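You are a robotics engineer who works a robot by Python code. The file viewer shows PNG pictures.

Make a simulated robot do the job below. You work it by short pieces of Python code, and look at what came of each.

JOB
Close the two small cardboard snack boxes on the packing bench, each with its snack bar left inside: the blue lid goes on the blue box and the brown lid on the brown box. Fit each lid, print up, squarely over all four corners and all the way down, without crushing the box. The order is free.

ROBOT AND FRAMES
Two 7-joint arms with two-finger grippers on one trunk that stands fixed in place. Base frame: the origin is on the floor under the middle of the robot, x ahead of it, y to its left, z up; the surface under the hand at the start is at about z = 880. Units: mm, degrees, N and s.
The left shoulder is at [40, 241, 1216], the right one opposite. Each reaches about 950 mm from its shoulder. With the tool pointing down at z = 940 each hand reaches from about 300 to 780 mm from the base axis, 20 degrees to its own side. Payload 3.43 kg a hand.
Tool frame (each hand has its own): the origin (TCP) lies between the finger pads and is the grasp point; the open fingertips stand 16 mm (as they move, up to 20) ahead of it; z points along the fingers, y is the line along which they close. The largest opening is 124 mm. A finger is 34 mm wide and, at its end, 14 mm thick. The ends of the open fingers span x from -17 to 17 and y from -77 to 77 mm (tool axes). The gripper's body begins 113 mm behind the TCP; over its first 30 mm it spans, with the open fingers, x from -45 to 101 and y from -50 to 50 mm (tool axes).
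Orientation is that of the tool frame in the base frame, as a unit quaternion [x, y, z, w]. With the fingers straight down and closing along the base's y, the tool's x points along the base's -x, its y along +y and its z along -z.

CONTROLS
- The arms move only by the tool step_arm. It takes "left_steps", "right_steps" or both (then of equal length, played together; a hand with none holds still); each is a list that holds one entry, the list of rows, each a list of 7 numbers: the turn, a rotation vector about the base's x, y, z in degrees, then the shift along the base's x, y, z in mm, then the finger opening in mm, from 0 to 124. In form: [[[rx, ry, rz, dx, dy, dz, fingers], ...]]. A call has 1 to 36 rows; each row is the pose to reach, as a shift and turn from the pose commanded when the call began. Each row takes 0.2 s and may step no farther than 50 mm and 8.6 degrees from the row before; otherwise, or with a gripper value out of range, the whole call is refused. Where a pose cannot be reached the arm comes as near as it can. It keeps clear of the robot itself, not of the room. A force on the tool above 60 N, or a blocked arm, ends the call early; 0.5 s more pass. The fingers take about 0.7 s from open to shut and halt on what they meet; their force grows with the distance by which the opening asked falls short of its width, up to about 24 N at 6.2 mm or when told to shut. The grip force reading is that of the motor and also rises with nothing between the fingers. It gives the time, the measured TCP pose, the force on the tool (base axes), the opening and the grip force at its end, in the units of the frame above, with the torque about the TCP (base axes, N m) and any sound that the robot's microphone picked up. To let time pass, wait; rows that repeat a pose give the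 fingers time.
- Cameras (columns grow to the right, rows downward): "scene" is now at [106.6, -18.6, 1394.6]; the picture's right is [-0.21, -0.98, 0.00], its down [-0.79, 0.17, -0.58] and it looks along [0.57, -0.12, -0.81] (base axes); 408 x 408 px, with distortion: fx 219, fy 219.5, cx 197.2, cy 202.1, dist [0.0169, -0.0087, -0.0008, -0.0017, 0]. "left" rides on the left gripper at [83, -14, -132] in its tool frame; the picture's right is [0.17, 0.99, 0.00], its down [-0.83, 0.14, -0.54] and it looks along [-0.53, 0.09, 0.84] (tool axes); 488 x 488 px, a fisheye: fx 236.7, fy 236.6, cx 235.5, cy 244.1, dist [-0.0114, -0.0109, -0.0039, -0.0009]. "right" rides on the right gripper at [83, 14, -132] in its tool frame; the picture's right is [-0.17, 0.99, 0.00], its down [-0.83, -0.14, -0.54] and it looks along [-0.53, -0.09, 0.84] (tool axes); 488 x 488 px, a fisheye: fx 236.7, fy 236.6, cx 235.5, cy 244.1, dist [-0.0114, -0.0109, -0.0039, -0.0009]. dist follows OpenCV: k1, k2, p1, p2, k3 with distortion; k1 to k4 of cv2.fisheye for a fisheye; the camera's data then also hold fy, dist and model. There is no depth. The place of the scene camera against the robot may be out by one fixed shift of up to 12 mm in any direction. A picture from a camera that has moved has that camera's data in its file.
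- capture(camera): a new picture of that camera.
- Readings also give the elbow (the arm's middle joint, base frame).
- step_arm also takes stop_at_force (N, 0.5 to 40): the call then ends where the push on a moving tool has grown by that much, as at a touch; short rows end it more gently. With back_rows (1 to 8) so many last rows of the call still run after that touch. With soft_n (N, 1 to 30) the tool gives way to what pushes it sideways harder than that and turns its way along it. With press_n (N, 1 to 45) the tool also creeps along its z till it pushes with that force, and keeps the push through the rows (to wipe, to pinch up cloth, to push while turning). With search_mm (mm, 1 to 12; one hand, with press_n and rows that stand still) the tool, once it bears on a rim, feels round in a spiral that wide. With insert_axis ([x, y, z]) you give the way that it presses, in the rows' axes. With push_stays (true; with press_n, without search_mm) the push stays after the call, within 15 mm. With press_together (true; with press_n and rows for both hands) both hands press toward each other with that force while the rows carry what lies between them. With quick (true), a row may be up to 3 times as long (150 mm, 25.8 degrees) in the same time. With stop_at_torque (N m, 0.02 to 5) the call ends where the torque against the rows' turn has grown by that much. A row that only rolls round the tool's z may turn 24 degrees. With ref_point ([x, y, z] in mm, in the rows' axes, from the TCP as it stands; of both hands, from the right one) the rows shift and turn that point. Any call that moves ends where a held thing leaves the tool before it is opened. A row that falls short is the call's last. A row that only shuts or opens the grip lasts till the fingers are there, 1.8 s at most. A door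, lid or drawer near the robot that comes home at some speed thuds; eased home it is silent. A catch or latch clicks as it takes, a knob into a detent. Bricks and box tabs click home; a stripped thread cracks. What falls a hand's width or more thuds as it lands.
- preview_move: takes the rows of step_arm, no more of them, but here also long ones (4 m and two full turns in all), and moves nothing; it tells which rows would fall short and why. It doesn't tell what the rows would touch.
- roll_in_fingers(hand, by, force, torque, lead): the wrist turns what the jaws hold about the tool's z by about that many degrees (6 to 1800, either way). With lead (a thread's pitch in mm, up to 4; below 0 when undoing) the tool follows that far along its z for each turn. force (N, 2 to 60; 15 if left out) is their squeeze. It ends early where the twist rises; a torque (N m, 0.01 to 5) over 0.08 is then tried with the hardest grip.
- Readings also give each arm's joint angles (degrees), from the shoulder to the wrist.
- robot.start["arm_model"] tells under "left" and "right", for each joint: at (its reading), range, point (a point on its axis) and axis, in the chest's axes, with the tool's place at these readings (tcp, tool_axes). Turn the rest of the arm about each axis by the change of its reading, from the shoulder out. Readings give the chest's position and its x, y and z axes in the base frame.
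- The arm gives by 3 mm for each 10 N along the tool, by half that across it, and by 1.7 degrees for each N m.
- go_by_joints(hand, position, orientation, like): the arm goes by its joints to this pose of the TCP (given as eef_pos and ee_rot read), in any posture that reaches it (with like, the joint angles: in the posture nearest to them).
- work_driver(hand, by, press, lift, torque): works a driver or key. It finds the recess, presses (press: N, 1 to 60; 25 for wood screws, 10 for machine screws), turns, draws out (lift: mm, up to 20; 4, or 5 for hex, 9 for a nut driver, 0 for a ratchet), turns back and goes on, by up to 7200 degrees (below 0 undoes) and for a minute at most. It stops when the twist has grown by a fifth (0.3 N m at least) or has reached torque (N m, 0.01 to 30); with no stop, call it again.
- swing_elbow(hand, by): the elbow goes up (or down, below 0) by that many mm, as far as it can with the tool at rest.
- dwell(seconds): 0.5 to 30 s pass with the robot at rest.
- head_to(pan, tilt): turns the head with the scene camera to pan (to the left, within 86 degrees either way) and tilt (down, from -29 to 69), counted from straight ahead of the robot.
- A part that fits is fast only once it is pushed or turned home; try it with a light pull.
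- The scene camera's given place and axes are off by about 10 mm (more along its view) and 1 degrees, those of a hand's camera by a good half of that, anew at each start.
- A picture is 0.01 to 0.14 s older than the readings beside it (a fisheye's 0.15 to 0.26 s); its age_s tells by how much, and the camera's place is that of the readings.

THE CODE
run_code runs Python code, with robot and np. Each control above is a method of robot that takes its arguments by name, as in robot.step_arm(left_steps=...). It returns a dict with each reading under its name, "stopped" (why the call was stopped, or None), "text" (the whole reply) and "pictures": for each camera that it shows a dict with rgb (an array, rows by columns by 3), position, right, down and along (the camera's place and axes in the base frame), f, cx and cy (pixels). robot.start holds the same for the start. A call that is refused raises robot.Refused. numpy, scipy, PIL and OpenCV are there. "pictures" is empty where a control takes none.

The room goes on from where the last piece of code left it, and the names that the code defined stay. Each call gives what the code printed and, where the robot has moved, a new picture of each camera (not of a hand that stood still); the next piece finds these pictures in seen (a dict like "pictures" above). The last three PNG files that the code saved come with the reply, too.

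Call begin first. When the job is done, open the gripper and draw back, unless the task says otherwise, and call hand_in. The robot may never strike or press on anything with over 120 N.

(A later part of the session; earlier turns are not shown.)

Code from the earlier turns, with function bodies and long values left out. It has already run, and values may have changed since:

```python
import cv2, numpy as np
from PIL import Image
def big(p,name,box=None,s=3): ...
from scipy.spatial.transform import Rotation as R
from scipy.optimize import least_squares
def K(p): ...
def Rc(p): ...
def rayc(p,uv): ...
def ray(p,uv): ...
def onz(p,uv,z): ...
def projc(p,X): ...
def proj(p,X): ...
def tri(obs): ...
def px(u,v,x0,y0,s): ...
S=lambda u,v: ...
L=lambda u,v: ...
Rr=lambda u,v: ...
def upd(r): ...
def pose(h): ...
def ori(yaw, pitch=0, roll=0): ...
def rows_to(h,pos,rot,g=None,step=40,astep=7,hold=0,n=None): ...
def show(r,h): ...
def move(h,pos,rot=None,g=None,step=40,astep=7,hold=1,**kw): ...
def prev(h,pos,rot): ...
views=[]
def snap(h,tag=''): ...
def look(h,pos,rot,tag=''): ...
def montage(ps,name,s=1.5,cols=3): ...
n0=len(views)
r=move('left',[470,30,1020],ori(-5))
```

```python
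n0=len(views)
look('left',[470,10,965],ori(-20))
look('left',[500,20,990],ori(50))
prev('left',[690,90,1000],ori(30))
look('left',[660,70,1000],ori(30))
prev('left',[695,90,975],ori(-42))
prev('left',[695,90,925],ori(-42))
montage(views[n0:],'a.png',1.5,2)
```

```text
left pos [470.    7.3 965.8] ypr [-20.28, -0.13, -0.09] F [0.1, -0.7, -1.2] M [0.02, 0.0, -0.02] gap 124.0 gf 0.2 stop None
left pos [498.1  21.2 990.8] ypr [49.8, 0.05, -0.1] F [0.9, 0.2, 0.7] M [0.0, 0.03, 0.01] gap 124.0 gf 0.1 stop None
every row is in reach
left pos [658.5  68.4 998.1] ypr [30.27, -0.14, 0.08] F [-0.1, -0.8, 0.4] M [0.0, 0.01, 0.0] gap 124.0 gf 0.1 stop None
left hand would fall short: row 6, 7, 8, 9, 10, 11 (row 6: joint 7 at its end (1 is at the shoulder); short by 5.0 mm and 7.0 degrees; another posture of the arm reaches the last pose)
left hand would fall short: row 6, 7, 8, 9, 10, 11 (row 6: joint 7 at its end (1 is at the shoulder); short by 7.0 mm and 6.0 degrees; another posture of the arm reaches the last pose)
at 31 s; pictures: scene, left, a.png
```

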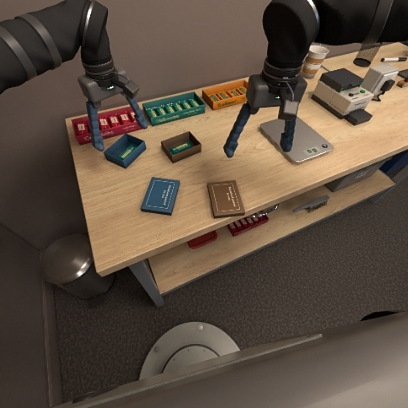

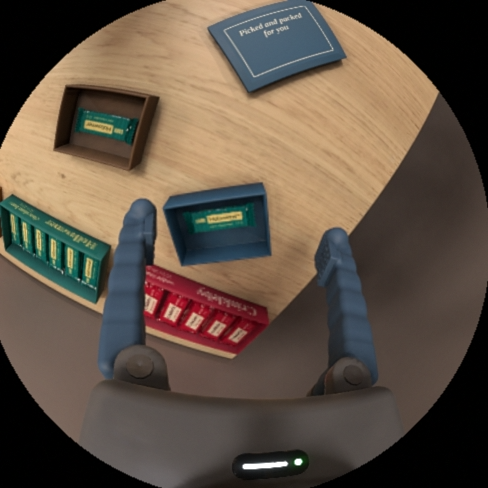

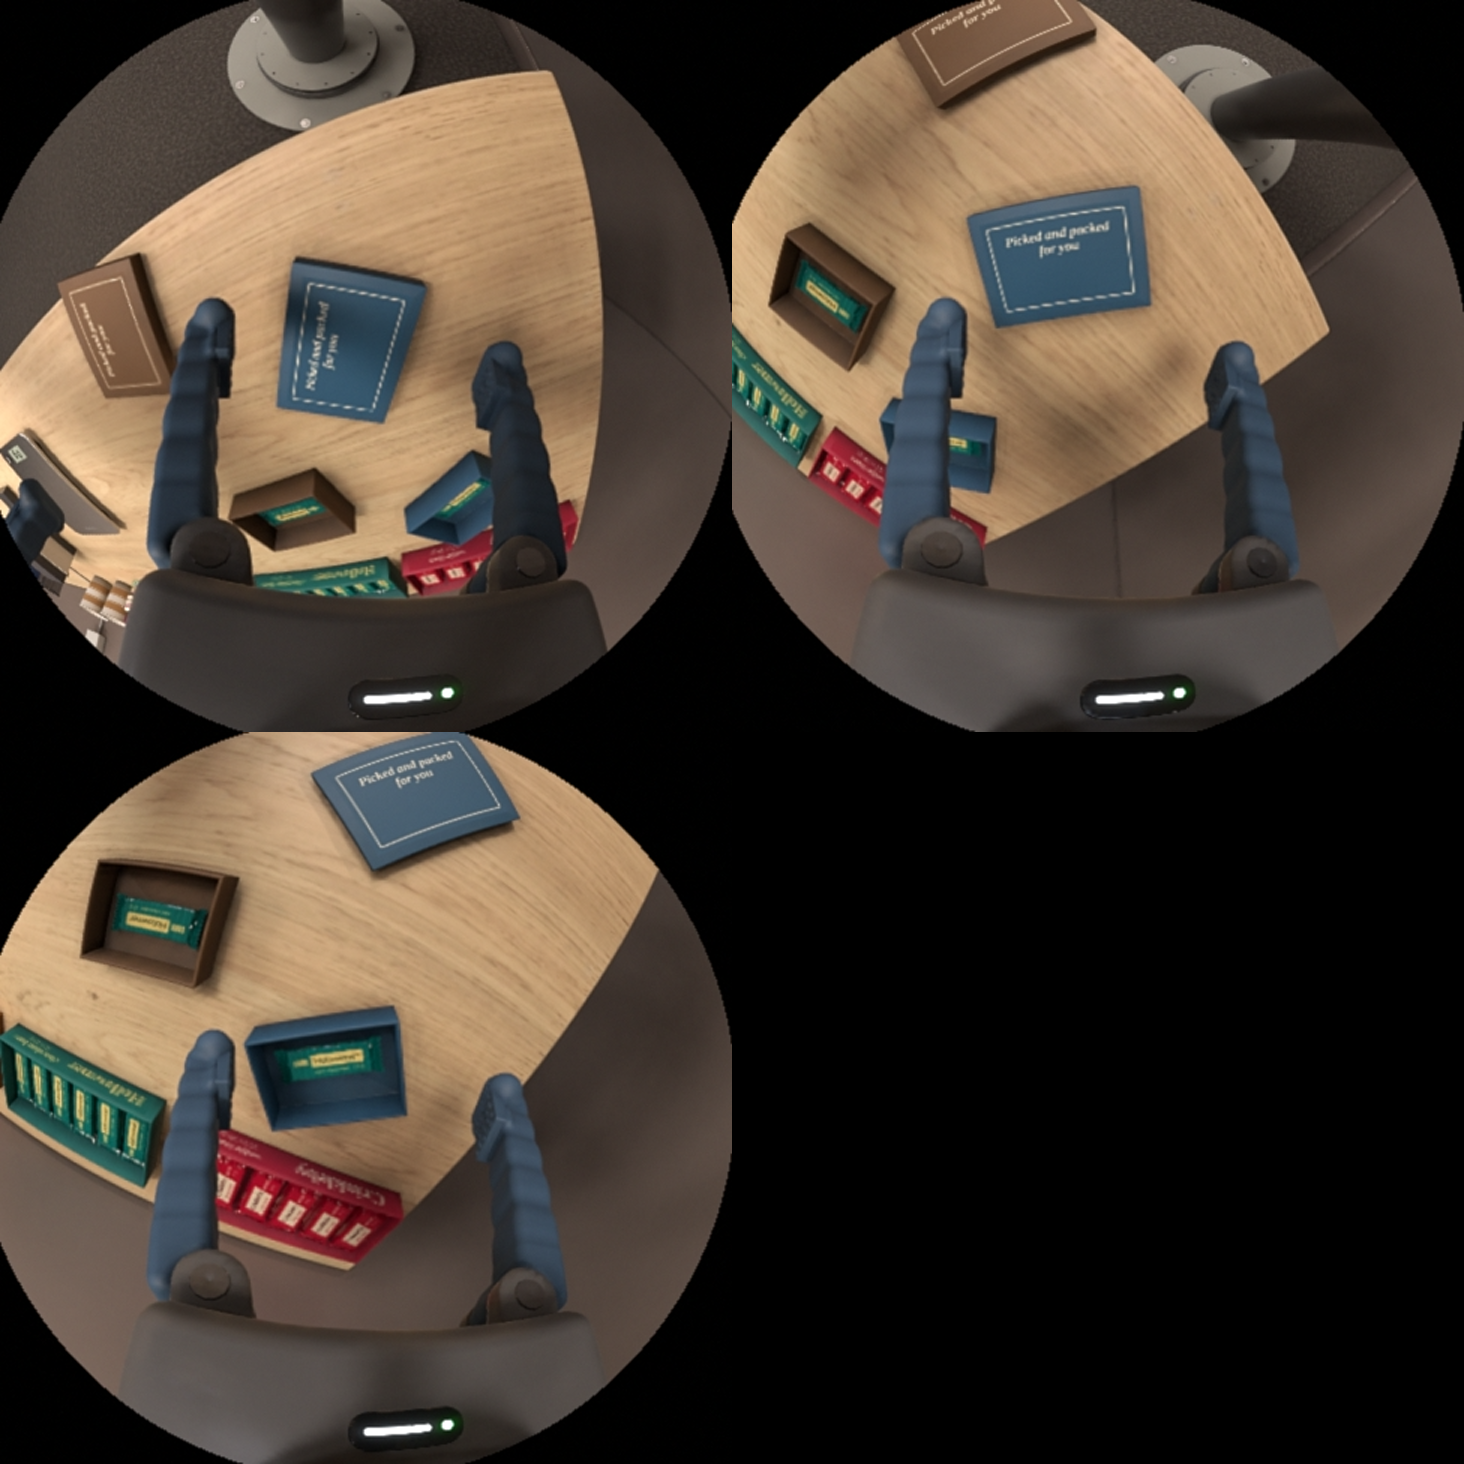

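```python
n0=len(views)
prev('left',[690,85,1000],ori(138))
look('left',[690,85,1000],ori(85))
look('left',[690,85,1000],ori(138))
prev('left',[695,90,915],ori(138))
prev('left',[490,0,890],ori(160))
look('left',[700,75,965],ori(138))
look('left',[520,-10,990],ori(160))
montage(views[n0:],'a.png',1.5,2)
```

```text
every row is in reach
left pos [ 691.1   84.4 1002.6] ypr [85.06, 0.25, 0.23] F [-0.3, 0.2, 0.3] M [0.0, 0.01, 0.05] gap 124.0 gf 0.1 stop None
left pos [690.5  85.2 999.5] ypr [138.27, 0.15, 0.07] F [0.8, -0.8, -0.7] M [0.02, -0.01, 0.03] gap 124.0 gf 0.0 stop None
every row is in reach
every row is in reach
left pos [699.9  75.9 964.1] ypr [137.69, -0.19, -0.17] F [0.3, -0.2, 0.3] M [0.04, 0.02, 0.02] gap 124.0 gf 0.1 stop None
left pos [516.9 -11.  990.8] ypr [160.3, -0.02, -0.11] F [0.0, -0.3, -0.3] M [0.01, -0.02, 0.0] gap 124.0 gf 0.1 stop None
at 40 s; pictures: scene, left, a.png
```

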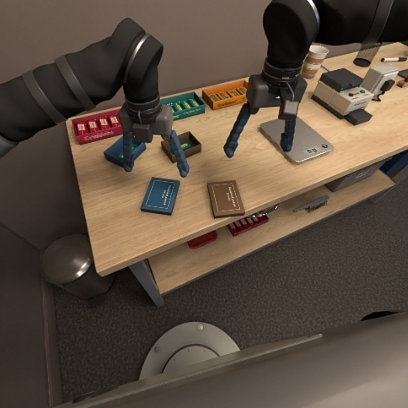

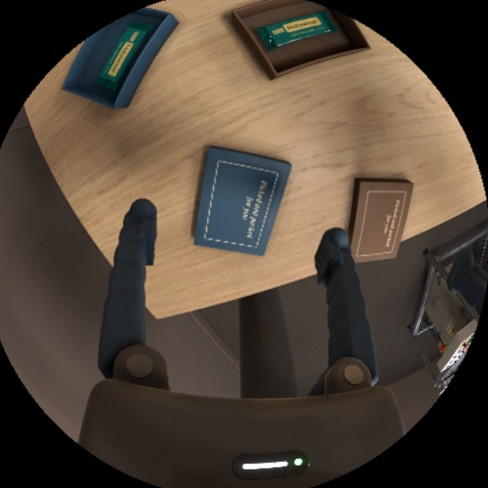

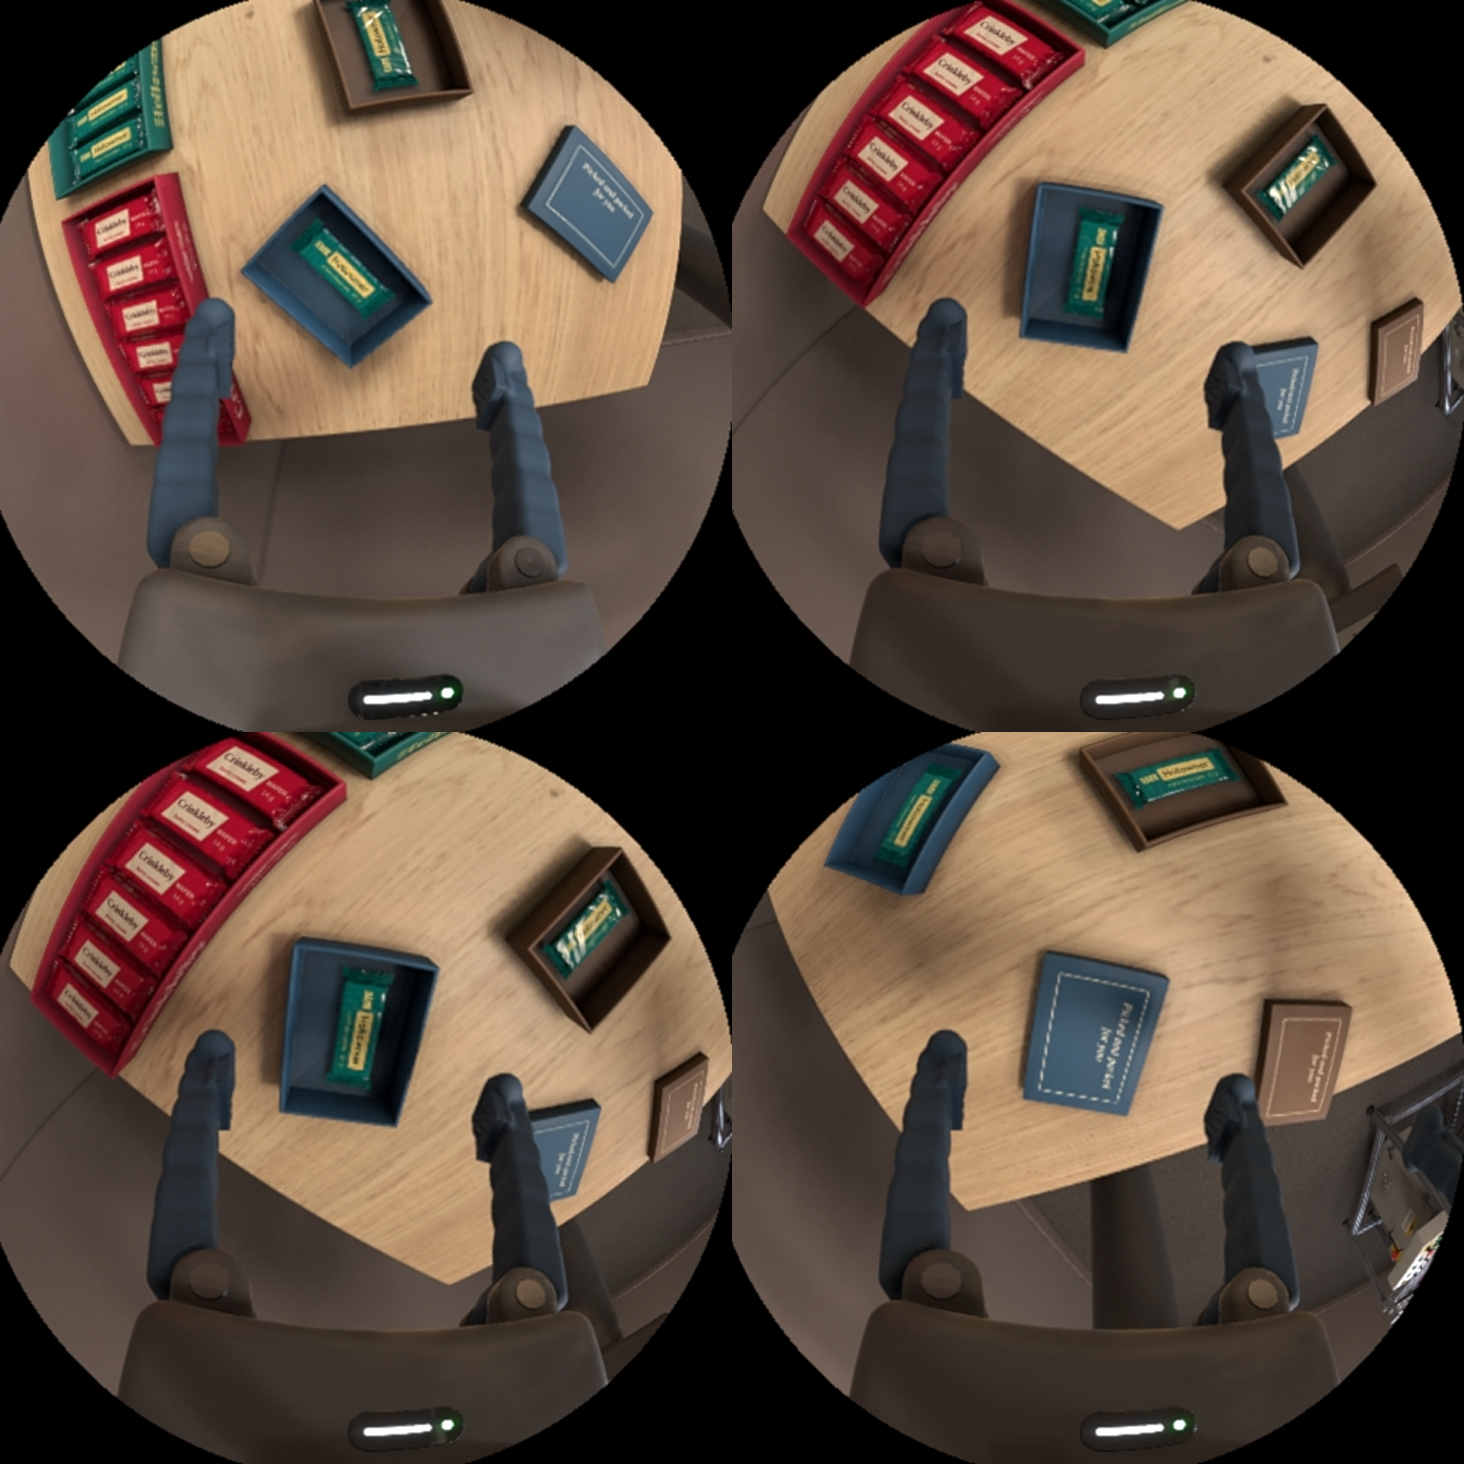

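```python
def m(i,u,v): return (views[i],px(u%732,v%732,0,0,1.5))
C={'brlid':[[m(1,417,238),m(2,1000,235)],[m(1,268,253),m(2,980,347)],[m(1,312,415),m(2,1137,382)],[m(1,433,400),m(2,1178,278)]],
'bllid':[[m(11,425,290),m(12,1151,305),m(17,1024,1100)],[m(11,292,265),m(12,1140,197),m(17,1128,1115)],[m(11,277,407),m(12,968,220),m(17,1168,980)],[m(11,384,423),m(12,997,327),m(17,1043,955)]],
'brbox':[[m(5,265,308),m(6,1105,255)],[m(5,304,447),m(6,967,332)],[m(5,414,437),m(6,1038,408)],[m(5,408,288),m(6,1167,338)]],
'blbox':[[m(15,1020,337),m(14,352,366),m(7,513,1028)],[m(15,1128,352),m(14,432,300),m(7,408,957)],[m(15,1162,207),m(14,323,185),m(7,330,1103)],[m(15,1037,185),m(14,242,270),m(7,424,1143)]]}
obj={}
for k,cs in C.items():
    X=[]
    for o in cs:
        x,e=tri(o);X.append(x);print(k,x,e)
    X=np.array(X);c=X.mean(0)
    e1=(X[1]-X[0]+X[2]-X[3])/2;e2=(X[3]-X[0]+X[2]-X[1])/2
    if np.linalg.norm(e1)<np.linalg.norm(e2): e1,e2=e2,e1
    yaw=np.degrees(np.arctan2(e1[1],e1[0]))
    obj[k]=np.array([c[0],c[1],yaw,np.linalg.norm(e1[:2]),np.linalg.norm(e2[:2]),c[2]]);print(obj[k])
for i,p in enumerate(views): print(i,p['h'],p['tcp'],p['rot'].inv().apply(p['position']-p['tcp']))
```

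```text
brlid [ 403.9 -140.6  912.4] [array([-2.3,  2.7]), array([-1.6, -2.7])]
brlid [ 393.8 -221.5  902.6] [array([-2.8,  3.9]), array([-1.7, -3.5])]
brlid [ 509.4 -232.1  902.2] [array([-1.1,  1.5]), array([-0.5, -1.8])]
brlid [ 512.3 -147.9  910.1] [array([-1.6,  2. ]), array([-1. , -2.6])]
[ 454.8 -185.5   -4.6  112.4   82.9  906.8]
bllid [466.6  49.4 900.4] [array([-2.2, -1.1]), array([-2.1, -0.8]), array([-2.9,  1.4])]
bllid [438.5 -23.6 900.7] [array([-0.3,  0.5]), array([-4.2, -5.2]), array([-5.2,  2.1])]
bllid [539.4 -65.4 897.6] [array([-1.3, -0.7]), array([-3.1, -0.9]), array([-3.9,  1.1])]
bllid [569.2  10.2 896.9] [array([-1.7, -1. ]), array([-1.7,  0. ]), array([-2.9,  1. ])]
[503.4  -7.3 -21.7 109.5  79.7 898.9]
brbox [639.3 -60.2 932.2] [array([1.3, 1.8]), array([ 1. , -1.8])]
brbox [ 668.1 -160.6  925. ] [array([-0.7, -0.9]), array([-0.4,  1.1])]
brbox [ 739.  -134.8  927.2] [array([-0.9, -1.3]), array([-0.4,  1.5])]
brbox [707.8 -36.3 924.1] [array([-1.6, -2.2]), array([-0.8,  2. ])]
[688.5 -98.  -73.2 103.9  73.9 927.1]
blbox [691.9 141.6 920.4] [array([-2.6,  2.4]), array([-2. ,  3.4]), array([-7.4, -1.9])]
blbox [638.5  86.2 911.3] [array([-2.8,  0.8]), array([0.4, 0.5]), array([-3.9,  0.4])]
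blbox [718.6  16.1 923.3] [array([-0.2,  1.5]), array([-3.4,  2. ]), array([-3. , -1.1])]
blbox [767.7  71.6 924.6] [array([-1.4,  2. ]), array([-3.2,  3.2]), array([-4.6, -1.6])]
[704.2  78.9 -42.  104.8  75.5 919.9]
0 right [ 469.4 -170.4 1020.3] [  83.7   14.  -132. ]
1 right [ 438.5 -181.3  959.8] [  82.3   13.2 -132.7]
2 right [ 462.2 -178.8  981.5] [  82.9   13.9 -131.1]
3 right [ 559.1 -128.2 1019.1] [  82.9   14.9 -131.5]
4 right [ 679.8  -90.6 1008.7] [  83.6   14.7 -134.1]
5 right [686.6 -64.3 965.5] [  83.4   12.9 -132.1]
6 right [670.1 -81.  990.4] [  82.5   14.3 -133.6]
7 right [677.5  45.9 992. ] [  83.3   14.  -132.5]
8 right [677.2  56.3 985.5] [  83.2   14.5 -132.4]
9 right [ 480.5 -260.6 1041. ] [  83.    14.5 -132.6]
10 left [ 472.1   33.8 1017.9] [  80.9  -12.7 -132.9]
11 left [470.2   7.5 966. ] [  82.2  -13.7 -133.5]
12 left [498.   21.2 990.8] [  82.2  -15.1 -131.2]
13 left [658.7  68.7 998. ] [  80.8  -14.3 -133.2]
14 left [ 691.2   84.4 1002.6] [  82.1  -15.7 -131.1]
15 left [690.5  85.1 999.4] [  84.3  -15.3 -132.3]
16 left [701.   76.9 965.9] [  84.5  -13.5 -130.8]
17 left [517.  -11.  990.6] [  84.4  -14.5 -132.4]
at 40 s; pictures: none, as the robot has not moved
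```

```python
def mkmask(h):
    ims=np.array([p['rgb'] for p in views if p['h']==h]).astype(float)
    wood=((ims[...,0]-ims[...,2]>40)&(ims[...,0]>125)&(ims[...,1]>95)).any(0)
    wood=cv2.morphologyEx(wood.astype(np.uint8),cv2.MORPH_CLOSE,np.ones((3,3),np.uint8))
    return cv2.erode(wood,np.ones((7,7),np.uint8))>0
MASK={h:mkmask(h) for h in('left','right')}
from scipy.ndimage import map_coordinates,gaussian_filter
def cub(o,zb):
    x,y,yaw,Ln,W,zt=o[:6];c,s=np.cos(np.radians(yaw)),np.sin(np.radians(yaw))
    loc=np.array([[-1,1],[-1,-1],[1,-1],[1,1]])*[Ln/2,W/2]
    xy=loc@np.array([[c,s],[-s,c]])+[x,y]
    return np.r_[np.c_[xy,np.full(4,zt)],np.c_[xy,np.full(4,zb)]]
FACES=[(0,1,2,3),(4,5,6,7),(0,1,5,4),(1,2,6,5),(2,3,7,6),(3,0,4,7)]
EDGES=[(0,1),(1,2),(2,3),(3,0),(4,5),(5,6),(6,7),(7,4),(0,4),(1,5),(2,6),(3,7)]
def sil(V,cam):
    c=V.mean(0);vis=[]
    for f in FACES:
        fc=V[list(f)].mean(0);vis.append((fc-c)@(cam-fc)>0)
    out=[];inner=[]
    for e in EDGES:
        n=sum(vis[i] for i,f in enumerate(FACES) if e[0] in f and e[1] in f)
        if n==1: out.append(e)
        if n==2: inner.append(e)
    return out,inner
def camof(p,he,dv=None):
    Rm=Rc(p);pos=p['position']+Rm@he[:3];Rm=Rm@R.from_rotvec(he[3:],degrees=True).as_matrix()
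    if dv is not None:
        pos=pos+dv[:3];Rm=R.from_rotvec(dv[3:],degrees=True).as_matrix()@Rm
    q={k:p[k] for k in('f','fy','cx','cy','dist','model','rgb')}
    q.update(position=pos,right=Rm[:,0],down=Rm[:,1],along=Rm[:,2]);return q
def drawcubs(q,Vs,s=3,box=None,pts=None):
    im=cv2.resize(q['rgb'],None,fx=s,fy=s,interpolation=cv2.INTER_CUBIC)
    for V in Vs:
        o,i=sil(V,q['position'])
        for es,col in((o,(0,255,0)),(i,(255,255,0))):
            for a,b in es:
                uv=(proj(q,np.linspace(V[a],V[b],12))+.5)*s-.5
                cv2.polylines(im,[np.round(uv*16).astype(np.int32)],False,col,1,cv2.LINE_AA,4)
    if pts is not None:
        for u in pts: cv2.circle(im,tuple(np.round(((u+.5)*s-.5)*16).astype(int).tolist()),24,(255,0,0),-1,cv2.LINE_AA,4)
    if box: im=im[box[1]*s:box[3]*s,box[0]*s:box[2]*s]
    return im
# stage 1: corners, with hand-eye
names=list(C)
def res1(x):
    he={'left':x[:6],'right':x[6:12]};r=[x[[0,1,2,6,7,8]]/5,x[[3,4,5,9,10,11]]/0.6]
    for j,k in enumerate(names):
        V=cub(x[12+6*j:18+6*j],880)
        for ci,o in enumerate(C[k]):
            for p,uv in o:
                r.append(proj(camof(p,he[p['h']]),V[ci])[0]-uv)
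    return np.concatenate(r)
x0=np.r_[np.zeros(12),np.concatenate([obj[k] for k in names])]
s=least_squares(res1,x0,loss='soft_l1');x=s.x
print(x[:12].round(2).tolist());print(x[12:].reshape(4,6),np.abs(s.fun[12:]).mean())
HE={'left':x[:6],'right':x[6:12]};obj={k:x[12+6*j:18+6*j] for j,k in enumerate(names)}
montage([drawcubs(camof(views[i],HE[views[i]['h']]),[cub(o,880) for o in obj.values()],2) for i in (1,5,13,16)],'a.png',1,2)
for i,p in enumerate(views): print(i,p['h'],np.round((R.from_matrix(p['rot'].inv().as_matrix()@Rc(p))).as_euler('xyz',degrees=True),2).tolist())
```

```text
[-2.25, 1.45, -10.33, -0.17, -0.06, -0.41, -3.55, -4.11, 4.37, 0.07, -0.19, -0.1]
[[ 451.6 -186.6   -5.   111.9   81.6  899.8]
 [ 504.3   -8.7  -21.1  113.3   83.6  900.6]
 [ 685.3 -101.5  198.3  -77.  -106.7  916.2]
 [ 706.3   79.1  -41.4  109.6   80.8  912.8]] 0.8394932654490462
0 right [-32.74, -0.15, 99.57]
1 right [-32.64, -0.06, 99.43]
2 right [-32.57, -0.0, 99.56]
3 right [-32.7, 0.03, 99.59]
4 right [-32.64, -0.11, 99.3]
5 right [-32.61, -0.01, 99.41]
6 right [-32.63, 0.14, 99.58]
7 right [-32.65, 0.04, 99.51]
8 right [-32.56, 0.05, 99.52]
9 right [-32.67, 0.12, 99.62]
10 left [-32.74, -0.03, 80.44]
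11 left [-32.61, -0.11, 80.5]
12 left [-32.7, 0.13, 80.53]
13 left [-32.63, -0.01, 80.38]
14 left [-32.72, 0.04, 80.6]
15 left [-32.81, -0.03, 80.51]
16 left [-32.72, 0.01, 80.48]
17 left [-32.59, 0.02, 80.5]
at 40 s; pictures: a.png
```

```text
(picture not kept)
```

```python
obj['brbox']=np.array([685.3,-101.5,-71.7,106.7,77,916.2])
def lin(p):
    if 'lin' not in p: p['lin']=p['rgb'].astype(float)
    return p['lin']
def edgepts(p,q,A,B,cen,rng=3.0,mask=None,mode='step',minc=25,sp=3.0,t0=0.08,t1=0.92):
    ends=proj(q,[A,B]);n=int(np.linalg.norm(ends[0]-ends[1])/sp)
    if n<3: return np.zeros((0,2))
    t=np.linspace(t0,t1,min(n,60));X=A+t[:,None]*(B-A)
    uv=proj(q,X);tg=proj(q,X+(B-A)*0.01)-uv;tg/=np.linalg.norm(tg,axis=1)[:,None]
    nn=np.c_[-tg[:,1],tg[:,0]]
    if np.mean(np.sum(nn*(uv-proj(q,cen)),1))<0: nn=-nn
    ss=np.arange(-rng-2,rng+2.01,0.25);out=[]
    im=lin(p);ch=im[...,0]*0.7+im[...,1]*0.3
    for u,n_,g in zip(uv,nn,tg):
        if not(6<u[0]<481 and 6<u[1]<481) or np.hypot(u[0]-235.5,u[1]-244)>250: continue
        if mask is not None and not mask[int(round(u[1])),int(round(u[0]))]: continue
        pr=np.mean([map_coordinates(ch,[(u[1]+k*g[1]+ss*n_[1]),(u[0]+k*g[0]+ss*n_[0])],order=1,mode='nearest') for k in(-1,0,1)],0)
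        if mode=='step': d=np.gradient(gaussian_filter(pr,2.0))*4
        else: d=gaussian_filter(pr,2.0)-gaussian_filter(pr,10)
        dd=d[8:-8];i=int(np.argmax(dd))+8
        if i<=8 or i>=len(d)-9: continue
        if mode=='step' and pr[i+8]-pr[i-8]<minc: continue
        if mode=='ridge' and d[i]<5: continue
        w=np.clip(d[i-5:i+6]-0.5*d[i],0,None);off=(w@ss[i-5:i+6])/w.sum()
        out.append(u+off*n_)
    return np.array(out).reshape(-1,2)
def lineres(q,rc,A,B):
    n=np.cross(A-q['position'],B-q['position']);n/=np.linalg.norm(n)
    return (rc@Rc(q).T)@n*q['f']
def unpack(x,nv):
    he={'left':x[:6],'right':x[6:12]};ob={k:x[12+6*j:18+6*j] for j,k in enumerate(names)}
    return he,ob,x[36],x[37],x[38:].reshape(nv,6)
def basecam(p,use):
    if use=='cam': return p
    q=dict(p);tr=R.from_matrix(Rc(p))*R.from_euler('xyz',[-32.66,0,99.5 if p['h']=='right' else 80.5],degrees=True).inv()
    q['position']=p['tcp']+tr.apply([83,14 if p['h']=='right' else -14,-132]);return q
def bundle(vs,x,use='cam',sp=0.7,sr=0.1,its=(4,2.5,2)):
    bs=[basecam(p,use) for p in vs];nv=len(vs)
    for rng in its:
        he,ob,zb,bias,dv=unpack(x,nv);obs=[]
        for i,p in enumerate(vs):
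            q=camof(bs[i],he[p['h']],dv[i])
            for k in names:
                V=cub(ob[k],zb)
                if np.linalg.norm(V.mean(0)-q['position'])>380: continue
                for a,b in sil(V,q['position'])[0]:
                    uv=edgepts(p,q,V[a],V[b],V.mean(0),rng,MASK[p['h']])
                    if len(uv)>=3:
                        sg=np.sign(np.cross(V[a]-q['position'],V[b]-q['position'])@(V.mean(0)-q['position']))
                        obs.append((i,k,a,b,rayc(p,uv),-sg,(1 if b<4 and a<4 else 0.5)/np.sqrt(max(1,len(uv)/6))))
        def f(x,raw=False):
            he,ob,zb,bias,dv=unpack(x,nv)
            qs=[camof(bs[i],he[p['h']],dv[i]) for i,p in enumerate(vs)];Vs={k:cub(ob[k],zb) for k in names}
            Rs=[np.array([q['right'],q['down'],q['along']]) for q in qs]
            r=[]
            for i,k,a,b,rc,sg,w in obs:
                c=qs[i]['position'];n=np.cross(Vs[k][a]-c,Vs[k][b]-c);n/=np.linalg.norm(n)
                r.append((sg*(rc@(Rs[i]@n))*236.7-bias)*(1 if raw else w/0.25))
            if raw: return np.concatenate(r)
            return np.concatenate(r+[x[[0,1,2,6,7,8]]/6,x[[3,4,5,9,10,11]]/0.7,(dv[:,:3]/sp).ravel(),(dv[:,3:]/sr).ravel(),[bias/0.3]])
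        s=least_squares(f,x,loss='soft_l1',max_nfev=8,x_scale='jac');x=s.x
    he,ob,zb,bias,dv=unpack(x,nv);rr=f(x,True)
    print(use,'cost',round(s.cost,1),'n',len(rr),'med',np.median(np.abs(rr)).round(3),'zb',zb.round(2),'bias',bias.round(2),'dv rms',np.sqrt((dv**2).mean(0)).round(2).tolist())
    print({k:v.round(2).tolist() for k,v in he.items()})
    for k in names: print(k,ob[k].round(2).tolist())
    return x
import time;t=time.time()
vs=list(views)
x0=np.r_[HE['left'],HE['right'],np.concatenate([obj[k] for k in names]),880,0,np.zeros(6*len(vs))]
xc=bundle(vs,x0,'cam',its=(4,2));print(time.time()-t)
xt=bundle(vs,xc,'tcp',its=(4,2));print(time.time()-t)
```

```text
cam cost 414.8 n 4109 med 0.148 zb 883.38 bias 0.21 dv rms [0.68, 0.43, 0.59, 0.07, 0.11, 0.1]
{'left': [-2.44, 1.49, -9.58, -0.19, -0.02, 0.15], 'right': [-3.54, -3.93, 4.94, 0.01, -0.19, -0.12]}
brlid [452.74, -186.0, -5.1, 114.46, 83.94, 899.68]
bllid [503.79, -8.91, -22.16, 114.36, 84.78, 899.3]
brbox [685.47, -102.41, -71.6, 108.59, 79.02, 916.07]
blbox [706.06, 79.54, -42.17, 109.9, 80.5, 914.76]
15.88024115562439
tcp cost 312.0 n 4179 med 0.121 zb 882.34 bias 0.05 dv rms [0.75, 0.65, 0.94, 0.15, 0.1, 0.07]
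{'left': [-3.46, 1.52, -8.45, -0.03, 0.12, 0.36], 'right': [-4.23, -5.07, 5.52, -0.15, -0.12, 0.08]}
brlid [452.01, -186.27, -5.24, 116.45, 86.3, 896.27]
bllid [503.74, -8.3, -22.3, 115.87, 86.8, 896.41]
brbox [685.21, -102.51, -71.8, 108.94, 79.31, 915.06]
blbox [705.96, 78.94, -42.26, 109.35, 79.97, 914.83]
36.541542768478394
at 40 s; pictures: none, as the robot has not moved
```

```python
xc=bundle(vs,xt,'cam',its=(3,2),sp=1.0,sr=0.15)
xt=bundle(vs,xt,'tcp',its=(3,2),sp=1.0,sr=0.15)
he,ob,zb,bias,dv=unpack(xt,len(vs));print(dv.round(2).tolist())
def ov(i,k,x=None,use='tcp',s=5,half=80):
    he,ob,zb,bias,dv=unpack(xt if x is None else x,len(vs));p=vs[i]
    q=camof(basecam(p,use),he[p['h']],dv[i]);V=cub(ob[k],zb);c=np.clip(proj(q,V.mean(0))[0].astype(int),half,488-half)
    return drawcubs(q,[V],s,(c[0]-half,c[1]-half,c[0]+half,c[1]+half))
montage([ov(1,'brlid'),ov(11,'bllid'),ov(5,'brbox'),ov(16,'blbox')],'a.png',1,2)
```

```text
cam cost 318.6 n 4232 med 0.127 zb 882.31 bias -0.02 dv rms [0.98, 0.78, 0.95, 0.26, 0.14, 0.08]
{'left': [-3.76, 1.6, -8.77, -0.0, 0.08, 0.4], 'right': [-3.6, -4.72, 6.16, -0.11, -0.08, 0.17]}
brlid [452.79, -185.69, -5.3, 116.93, 86.77, 895.88]
bllid [504.88, -7.42, -22.33, 116.27, 87.5, 896.32]
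brbox [686.24, -102.09, -71.92, 109.11, 79.51, 915.13]
blbox [707.3, 79.43, -42.35, 109.53, 80.16, 915.09]
tcp cost 366.6 n 4265 med 0.136 zb 882.17 bias -0.09 dv rms [0.94, 0.68, 1.47, 0.31, 0.14, 0.1]
{'left': [-3.75, 1.93, -8.3, 0.02, 0.1, 0.38], 'right': [-4.02, -5.31, 5.47, -0.13, -0.08, 0.16]}
brlid [452.06, -185.54, -5.26, 117.26, 87.03, 895.53]
bllid [504.08, -7.19, -22.33, 116.41, 87.95, 896.21]
brbox [685.23, -101.85, -71.89, 109.12, 79.55, 915.05]
blbox [706.2, 79.5, -42.32, 109.6, 80.24, 914.91]
[[0.01, -0.6, 0.02, 0.18, 0.01, -0.04], [0.22, -0.38, 0.3, 0.03, -0.02, -0.07], [1.09, 1.18, 0.24, 0.22, 0.3, -0.06], [-1.14, -0.03, -1.36, 0.03, -0.04, 0.11], [0.38, 0.83, 0.54, 0.05, -0.04, -0.09], [-0.93, -0.81, -0.71, 0.02, 0.01, 0.03], [0.25, -0.52, -0.1, -0.11, -0.11, 0.26], [0.27, 0.48, -0.32, -0.06, -0.02, -0.07], [0.71, 0.83, 0.78, -0.05, -0.14, 0.03], [-0.48, 0.08, 0.02, 0.01, 0.0, 0.01], [-0.84, 0.32, 4.36, 0.87, 0.23, 0.15], [-1.2, -0.83, 3.41, 0.83, 0.11, 0.09], [2.1, 1.16, 0.25, 0.03, 0.23, -0.03], [0.58, -0.73, 0.35, 0.37, -0.15, -0.09], [-0.43, 0.46, -1.64, 0.17, -0.13, 0.07], [-0.55, 0.14, -0.1, 0.06, -0.21, -0.1], [-0.63, -0.89, -1.16, 0.09, -0.18, -0.08], [1.91, -0.31, -0.86, 0.17, 0.13, 0.01]]
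at 40 s; pictures: a.png
```

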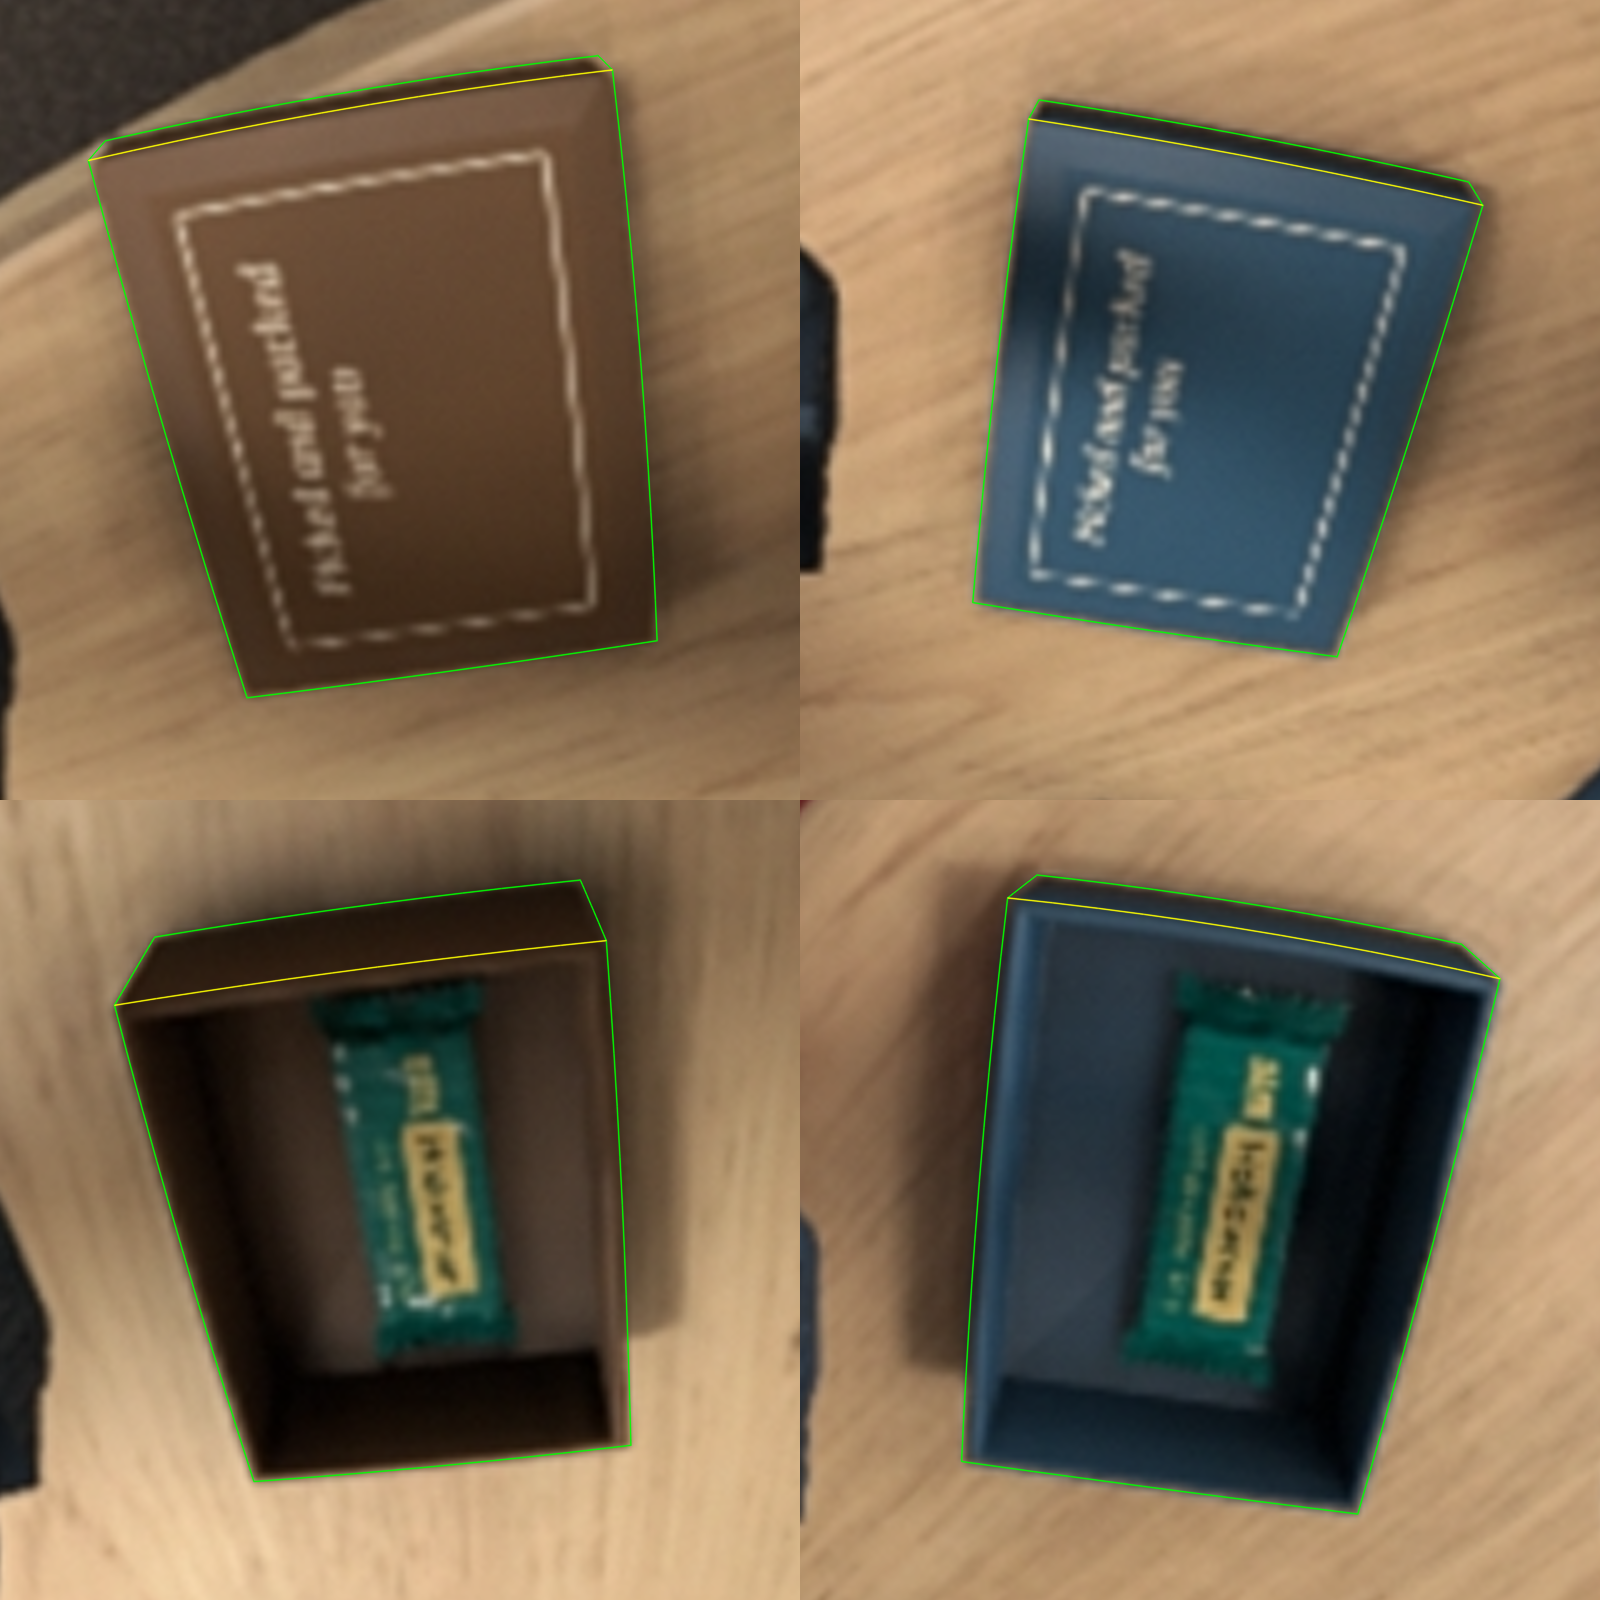

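```python
def rv(v): return cv2.Rodrigues(np.radians(np.asarray(v,float)))[0]
def campose(b,he,dv):
    Rm=b['Rm'];return b['position']+Rm@he[:3]+dv[:3], rv(dv[3:])@Rm@rv(he[3:])
def mkq(p,pos,Rm):
    q={k:p[k] for k in('f','fy','cx','cy','dist','model','rgb')};q.update(position=pos,right=Rm[:,0],down=Rm[:,1],along=Rm[:,2]);return q
def gn(f,x,its=8,npri=0,eps=1e-3,c=1.5,cov=False):
    x=x.copy()
    for it in range(its):
        r=f(x);J=np.empty((len(r),len(x)))
        for j in range(len(x)):
            y=x.copy();y[j]+=eps;J[:,j]=(f(y)-r)/eps
        dx=np.zeros(len(x))
        for _ in range(10):
            w=1/(1+((r+J@dx)/c)**2)
            if npri: w[-npri:]=1
            H=J.T@(J*w[:,None])+1e-6*np.eye(len(x));dx=-np.linalg.solve(H,J.T@(w*r))
        x+=dx
        if np.abs(dx).max()<0.01: break
    r=f(x);n=len(r)-npri
    cost=(c*c*np.log1p((r[:n]/c)**2)).sum()+(r[n:]**2).sum()
    return x,cost,np.sqrt(np.diag(np.linalg.inv(H)))
# frames: initial guess from view 1 / 11
q=camof(basecam(vs[1],'tcp'),he['right'],dv[1]);c=proj(q,cub(ob['brlid'],zb).mean(0))[0].astype(int)-80
F=onz(q,[px(u,v,c[0],c[1],5) for u,v in[(545,153),(178,217),(293,648),(593,605)]],899);print(F,F.mean(0),np.linalg.norm(F-np.roll(F,1,0),axis=1))
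def unpack2(x,nv):
    return {'left':x[:6],'right':x[6:12]},{k:x[12+6*j:18+6*j] for j,k in enumerate(names)},x[36],x[37],{'brlid':x[38:43],'bllid':x[43:48]},x[48:].reshape(nv,6)
def frame(o,fr):
    c,s=np.cos(np.radians(o[2])),np.sin(np.radians(o[2]))
    return cub([o[0]+c*fr[3]-s*fr[4],o[1]+s*fr[3]+c*fr[4],o[2],fr[0],fr[1],fr[2]],0)[:4]
def bundle2(vs,x,use='cam',sp=0.8,sr=0.1,its=(3,2),ret=False):
    bs=[basecam(p,use) for p in vs];nv=len(vs)
    for b in bs: b['Rm']=Rc(b)
    for rng in its:
        he,ob,zb,bias,fr,dv=unpack2(x,nv);obs=[]
        for i,p in enumerate(vs):
            q=mkq(p,*campose(bs[i],he[p['h']],dv[i]))
            for j,k in enumerate(names):
                V=cub(ob[k],zb)
                if np.linalg.norm(V.mean(0)-q['position'])>400: continue
                for a,b in sil(V,q['position'])[0]:
                    uv=edgepts(p,q,V[a],V[b],V.mean(0),rng,MASK[p['h']])
                    if len(uv)>=3:
                        sg=np.sign(np.cross(V[a]-q['position'],V[b]-q['position'])@(V.mean(0)-q['position']))
                        w=1 if b<4 and a<4 else 0.4
                        if 'lid' in k and a<4 and b<4:
                            mid=(V[a]+V[b])/2;d=q['position']-mid;n=V[:4].mean(0)-mid;n/=np.linalg.norm(n)
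                            if d@n>0.9*d[2]: continue
                        obs.append((i,8*j+a,8*j+b,rayc(p,uv),-sg,w/np.sqrt(max(1,len(uv)/6)),1))
                if k in fr:
                    Fv=frame(ob[k],fr[k])
                    for a in range(4):
                        b=(a+1)%4;uv=edgepts(p,q,Fv[a],Fv[b],Fv.mean(0),rng,MASK[p['h']],'ridge')
                        if len(uv)>=3: obs.append((i,32+4*j+a,32+4*j+b,rayc(p,uv),1,1/np.sqrt(max(1,len(uv)/6)),0))
        I,A,B=[np.array([o[j] for o in obs]) for j in range(3)];idx=np.concatenate([[n]*len(o[3]) for n,o in enumerate(obs)])
        RC=np.vstack([o[3] for o in obs]);SG,Wt,BI=[np.array([o[j] for o in obs])[idx] for j in(4,5,6)]
        def f(x,raw=False):
            he,ob,zb,bias,fr,dv=unpack2(x,nv)
            cs=[campose(bs[i],he[p['h']],dv[i]) for i,p in enumerate(vs)]
            cp=np.array([c[0] for c in cs])[I];cr=np.array([c[1] for c in cs])[I]
            V=np.vstack([cub(ob[k],zb) for k in names]+[frame(ob[k],fr[k]) for k in names[:2]])
            n=np.cross(V[A]-cp,V[B]-cp);n/=np.linalg.norm(n,axis=1)[:,None];n=np.einsum('ni,nij->nj',n,cr)
            r=SG*(RC*n[idx]).sum(1)*236.7-bias*BI
            if raw: return r
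            return np.concatenate([r*Wt/0.2,x[[0,1,2,6,7,8]]/6,x[[3,4,5,9,10,11]]/0.7,(dv[:,:3]/sp).ravel(),(dv[:,3:]/sr).ravel(),[bias/0.3]])
        x,cost,sd=gn(f,x,6,13+6*nv)
    he,ob,zb,bias,fr,dv=unpack2(x,nv);rr=f(x,True)
    print(use,'cost',round(cost,1),'n',len(rr),'med',np.median(np.abs(rr)).round(3),'zb',zb.round(2),'bias',bias.round(2),'dv rms',np.sqrt((dv**2).mean(0)).round(2).tolist())
    print({k:v.round(2).tolist() for k,v in he.items()},sd[:12].round(2).tolist())
    for k in names: print(k,ob[k].round(2).tolist(),fr[k].round(2).tolist() if k in fr else '')
    return x
x0=np.r_[xc[:38],[88,60,900,0,0]*2,np.zeros(6*len(vs))]
x0[38:40]=x0[43:45]=sorted([np.linalg.norm(F[0]-F[1]),np.linalg.norm(F[1]-F[2])])[::-1]
t=time.time()
xc2=bundle2(vs,x0,'cam',its=(4,3,2));xt2=bundle2(vs,xc2,'tcp',its=(3,2,2));print(time.time()-t)
```

```text
[[ 408.2 -150.8  899. ]
 [ 403.  -211.3  899. ]
 [ 493.6 -219.5  899. ]
 [ 499.  -159.3  899. ]] [ 450.9 -185.2  899. ] [91.2 60.6 91.  60.5]
cam cost 1095.5 n 6219 med 0.097 zb 881.4 bias 0.02 dv rms [0.55, 0.62, 0.5, 0.07, 0.07, 0.08]
{'left': [-3.75, 0.6, -7.88, -0.05, 0.16, 0.35], 'right': [-3.47, -4.78, 6.87, -0.12, -0.15, -0.02]} [0.36, 2.31, 3.56, 0.05, 0.06, 0.08, 0.37, 2.31, 3.56, 0.04, 0.06, 0.08]
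brlid [453.03, -186.53, -5.21, 116.16, 85.95, 896.04] [91.72, 61.18, 896.93, -0.11, 0.09]
bllid [504.92, -7.55, -22.18, 115.82, 89.02, 896.05] [91.55, 61.07, 897.05, -0.14, -1.6]
brbox [686.52, -102.79, -71.78, 109.46, 79.71, 914.12] 
blbox [707.17, 79.26, -42.19, 109.85, 80.39, 913.69] 
tcp cost 1090.7 n 6223 med 0.101 zb 881.83 bias 0.08 dv rms [0.49, 0.73, 0.63, 0.07, 0.07, 0.08]
{'left': [-3.51, 0.9, -8.03, -0.08, 0.15, 0.31], 'right': [-4.17, -5.02, 5.92, -0.1, -0.13, -0.04]} [0.36, 2.31, 3.56, 0.05, 0.06, 0.08, 0.37, 2.31, 3.56, 0.04, 0.06, 0.08]
brlid [452.01, -186.61, -5.19, 115.98, 85.8, 896.3] [91.65, 61.15, 897.26, -0.11, 0.09]
bllid [503.9, -7.41, -22.16, 115.62, 89.52, 896.34] [91.48, 61.02, 897.42, -0.14, -1.94]
brbox [685.29, -102.81, -71.76, 109.26, 79.56, 914.38] 
blbox [705.84, 79.11, -42.18, 109.65, 80.21, 914.05] 
18.721935033798218
at 40 s; pictures: none, as the robot has not moved
```

```python
for nm in('xc2','xt2'):
    x=globals()[nm].copy();x[18:20]+=np.array([np.sin(np.radians(22.2)),np.cos(np.radians(22.2))])*x[47];x[22]=86;x[47]=0
    globals()[nm]=bundle2(vs,x,'cam' if nm=='xc2' else 'tcp',its=(1.5,1.5))
he,ob,zb,bias,fr,dv=unpack2(xt2,len(vs))
o=ob['brlid']
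move('left',[480,150,1050],ori(160))
move('right',[o[0],o[1],960],ori(o[2]),g=104)
p=look('right',[o[0],o[1],925],ori(o[2]))
big(p,'a.png',(80,80,400,360),4)
```

```text
cam cost 858.2 n 6223 med 0.095 zb 881.27 bias 0.03 dv rms [0.58, 0.64, 0.49, 0.07, 0.08, 0.08]
{'left': [-3.82, 0.56, -7.91, -0.05, 0.18, 0.35], 'right': [-3.48, -4.8, 6.9, -0.12, -0.16, -0.03]} [0.36, 2.31, 3.56, 0.05, 0.06, 0.08, 0.37, 2.31, 3.56, 0.04, 0.06, 0.08]
brlid [452.99, -186.62, -5.2, 116.17, 85.97, 895.97] [91.73, 61.2, 896.9, -0.12, 0.09]
bllid [504.29, -9.09, -22.18, 115.78, 85.77, 896.02] [91.57, 61.08, 896.98, -0.14, -0.0]
brbox [686.52, -102.86, -71.78, 109.48, 79.7, 914.0] 
blbox [707.15, 79.22, -42.2, 109.82, 80.34, 913.61] 
tcp cost 864.3 n 6222 med 0.095 zb 881.56 bias 0.03 dv rms [0.5, 0.69, 0.66, 0.07, 0.07, 0.08]
{'left': [-3.66, 0.92, -8.08, -0.06, 0.18, 0.33], 'right': [-4.15, -5.12, 5.99, -0.12, -0.14, -0.04]} [0.36, 2.31, 3.56, 0.05, 0.06, 0.08, 0.37, 2.31, 3.56, 0.04, 0.06, 0.08]
brlid [451.98, -186.71, -5.18, 116.1, 85.91, 896.23] [91.68, 61.16, 897.16, -0.12, 0.09]
bllid [503.17, -9.27, -22.16, 115.7, 85.7, 896.3] [91.51, 61.04, 897.26, -0.15, -0.0]
brbox [685.33, -102.91, -71.75, 109.41, 79.65, 914.25] 
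blbox [705.88, 79.07, -42.17, 109.75, 80.28, 913.89] 
left pos [ 480.9  151.  1048.5] ypr [160.08, 0.13, 0.09] F [0.1, 0.3, -1.2] M [-0.01, -0.03, 0.01] gap 124.0 gf 0.0 stop None
right pos [ 453.1 -184.8  959.4] ypr [-4.93, 0.09, -0.46] F [0.5, 0.3, -0.4] M [0.02, 0.02, -0.01] gap 104.0 gf 0.0 stop None
right pos [ 452.4 -188.9  925.9] ypr [-5.39, 0.12, 0.11] F [-0.6, -0.3, -0.7] M [-0.03, 0.0, -0.05] gap 104.0 gf 0.0 stop None
at 44 s; pictures: scene, right, left, a.png
```

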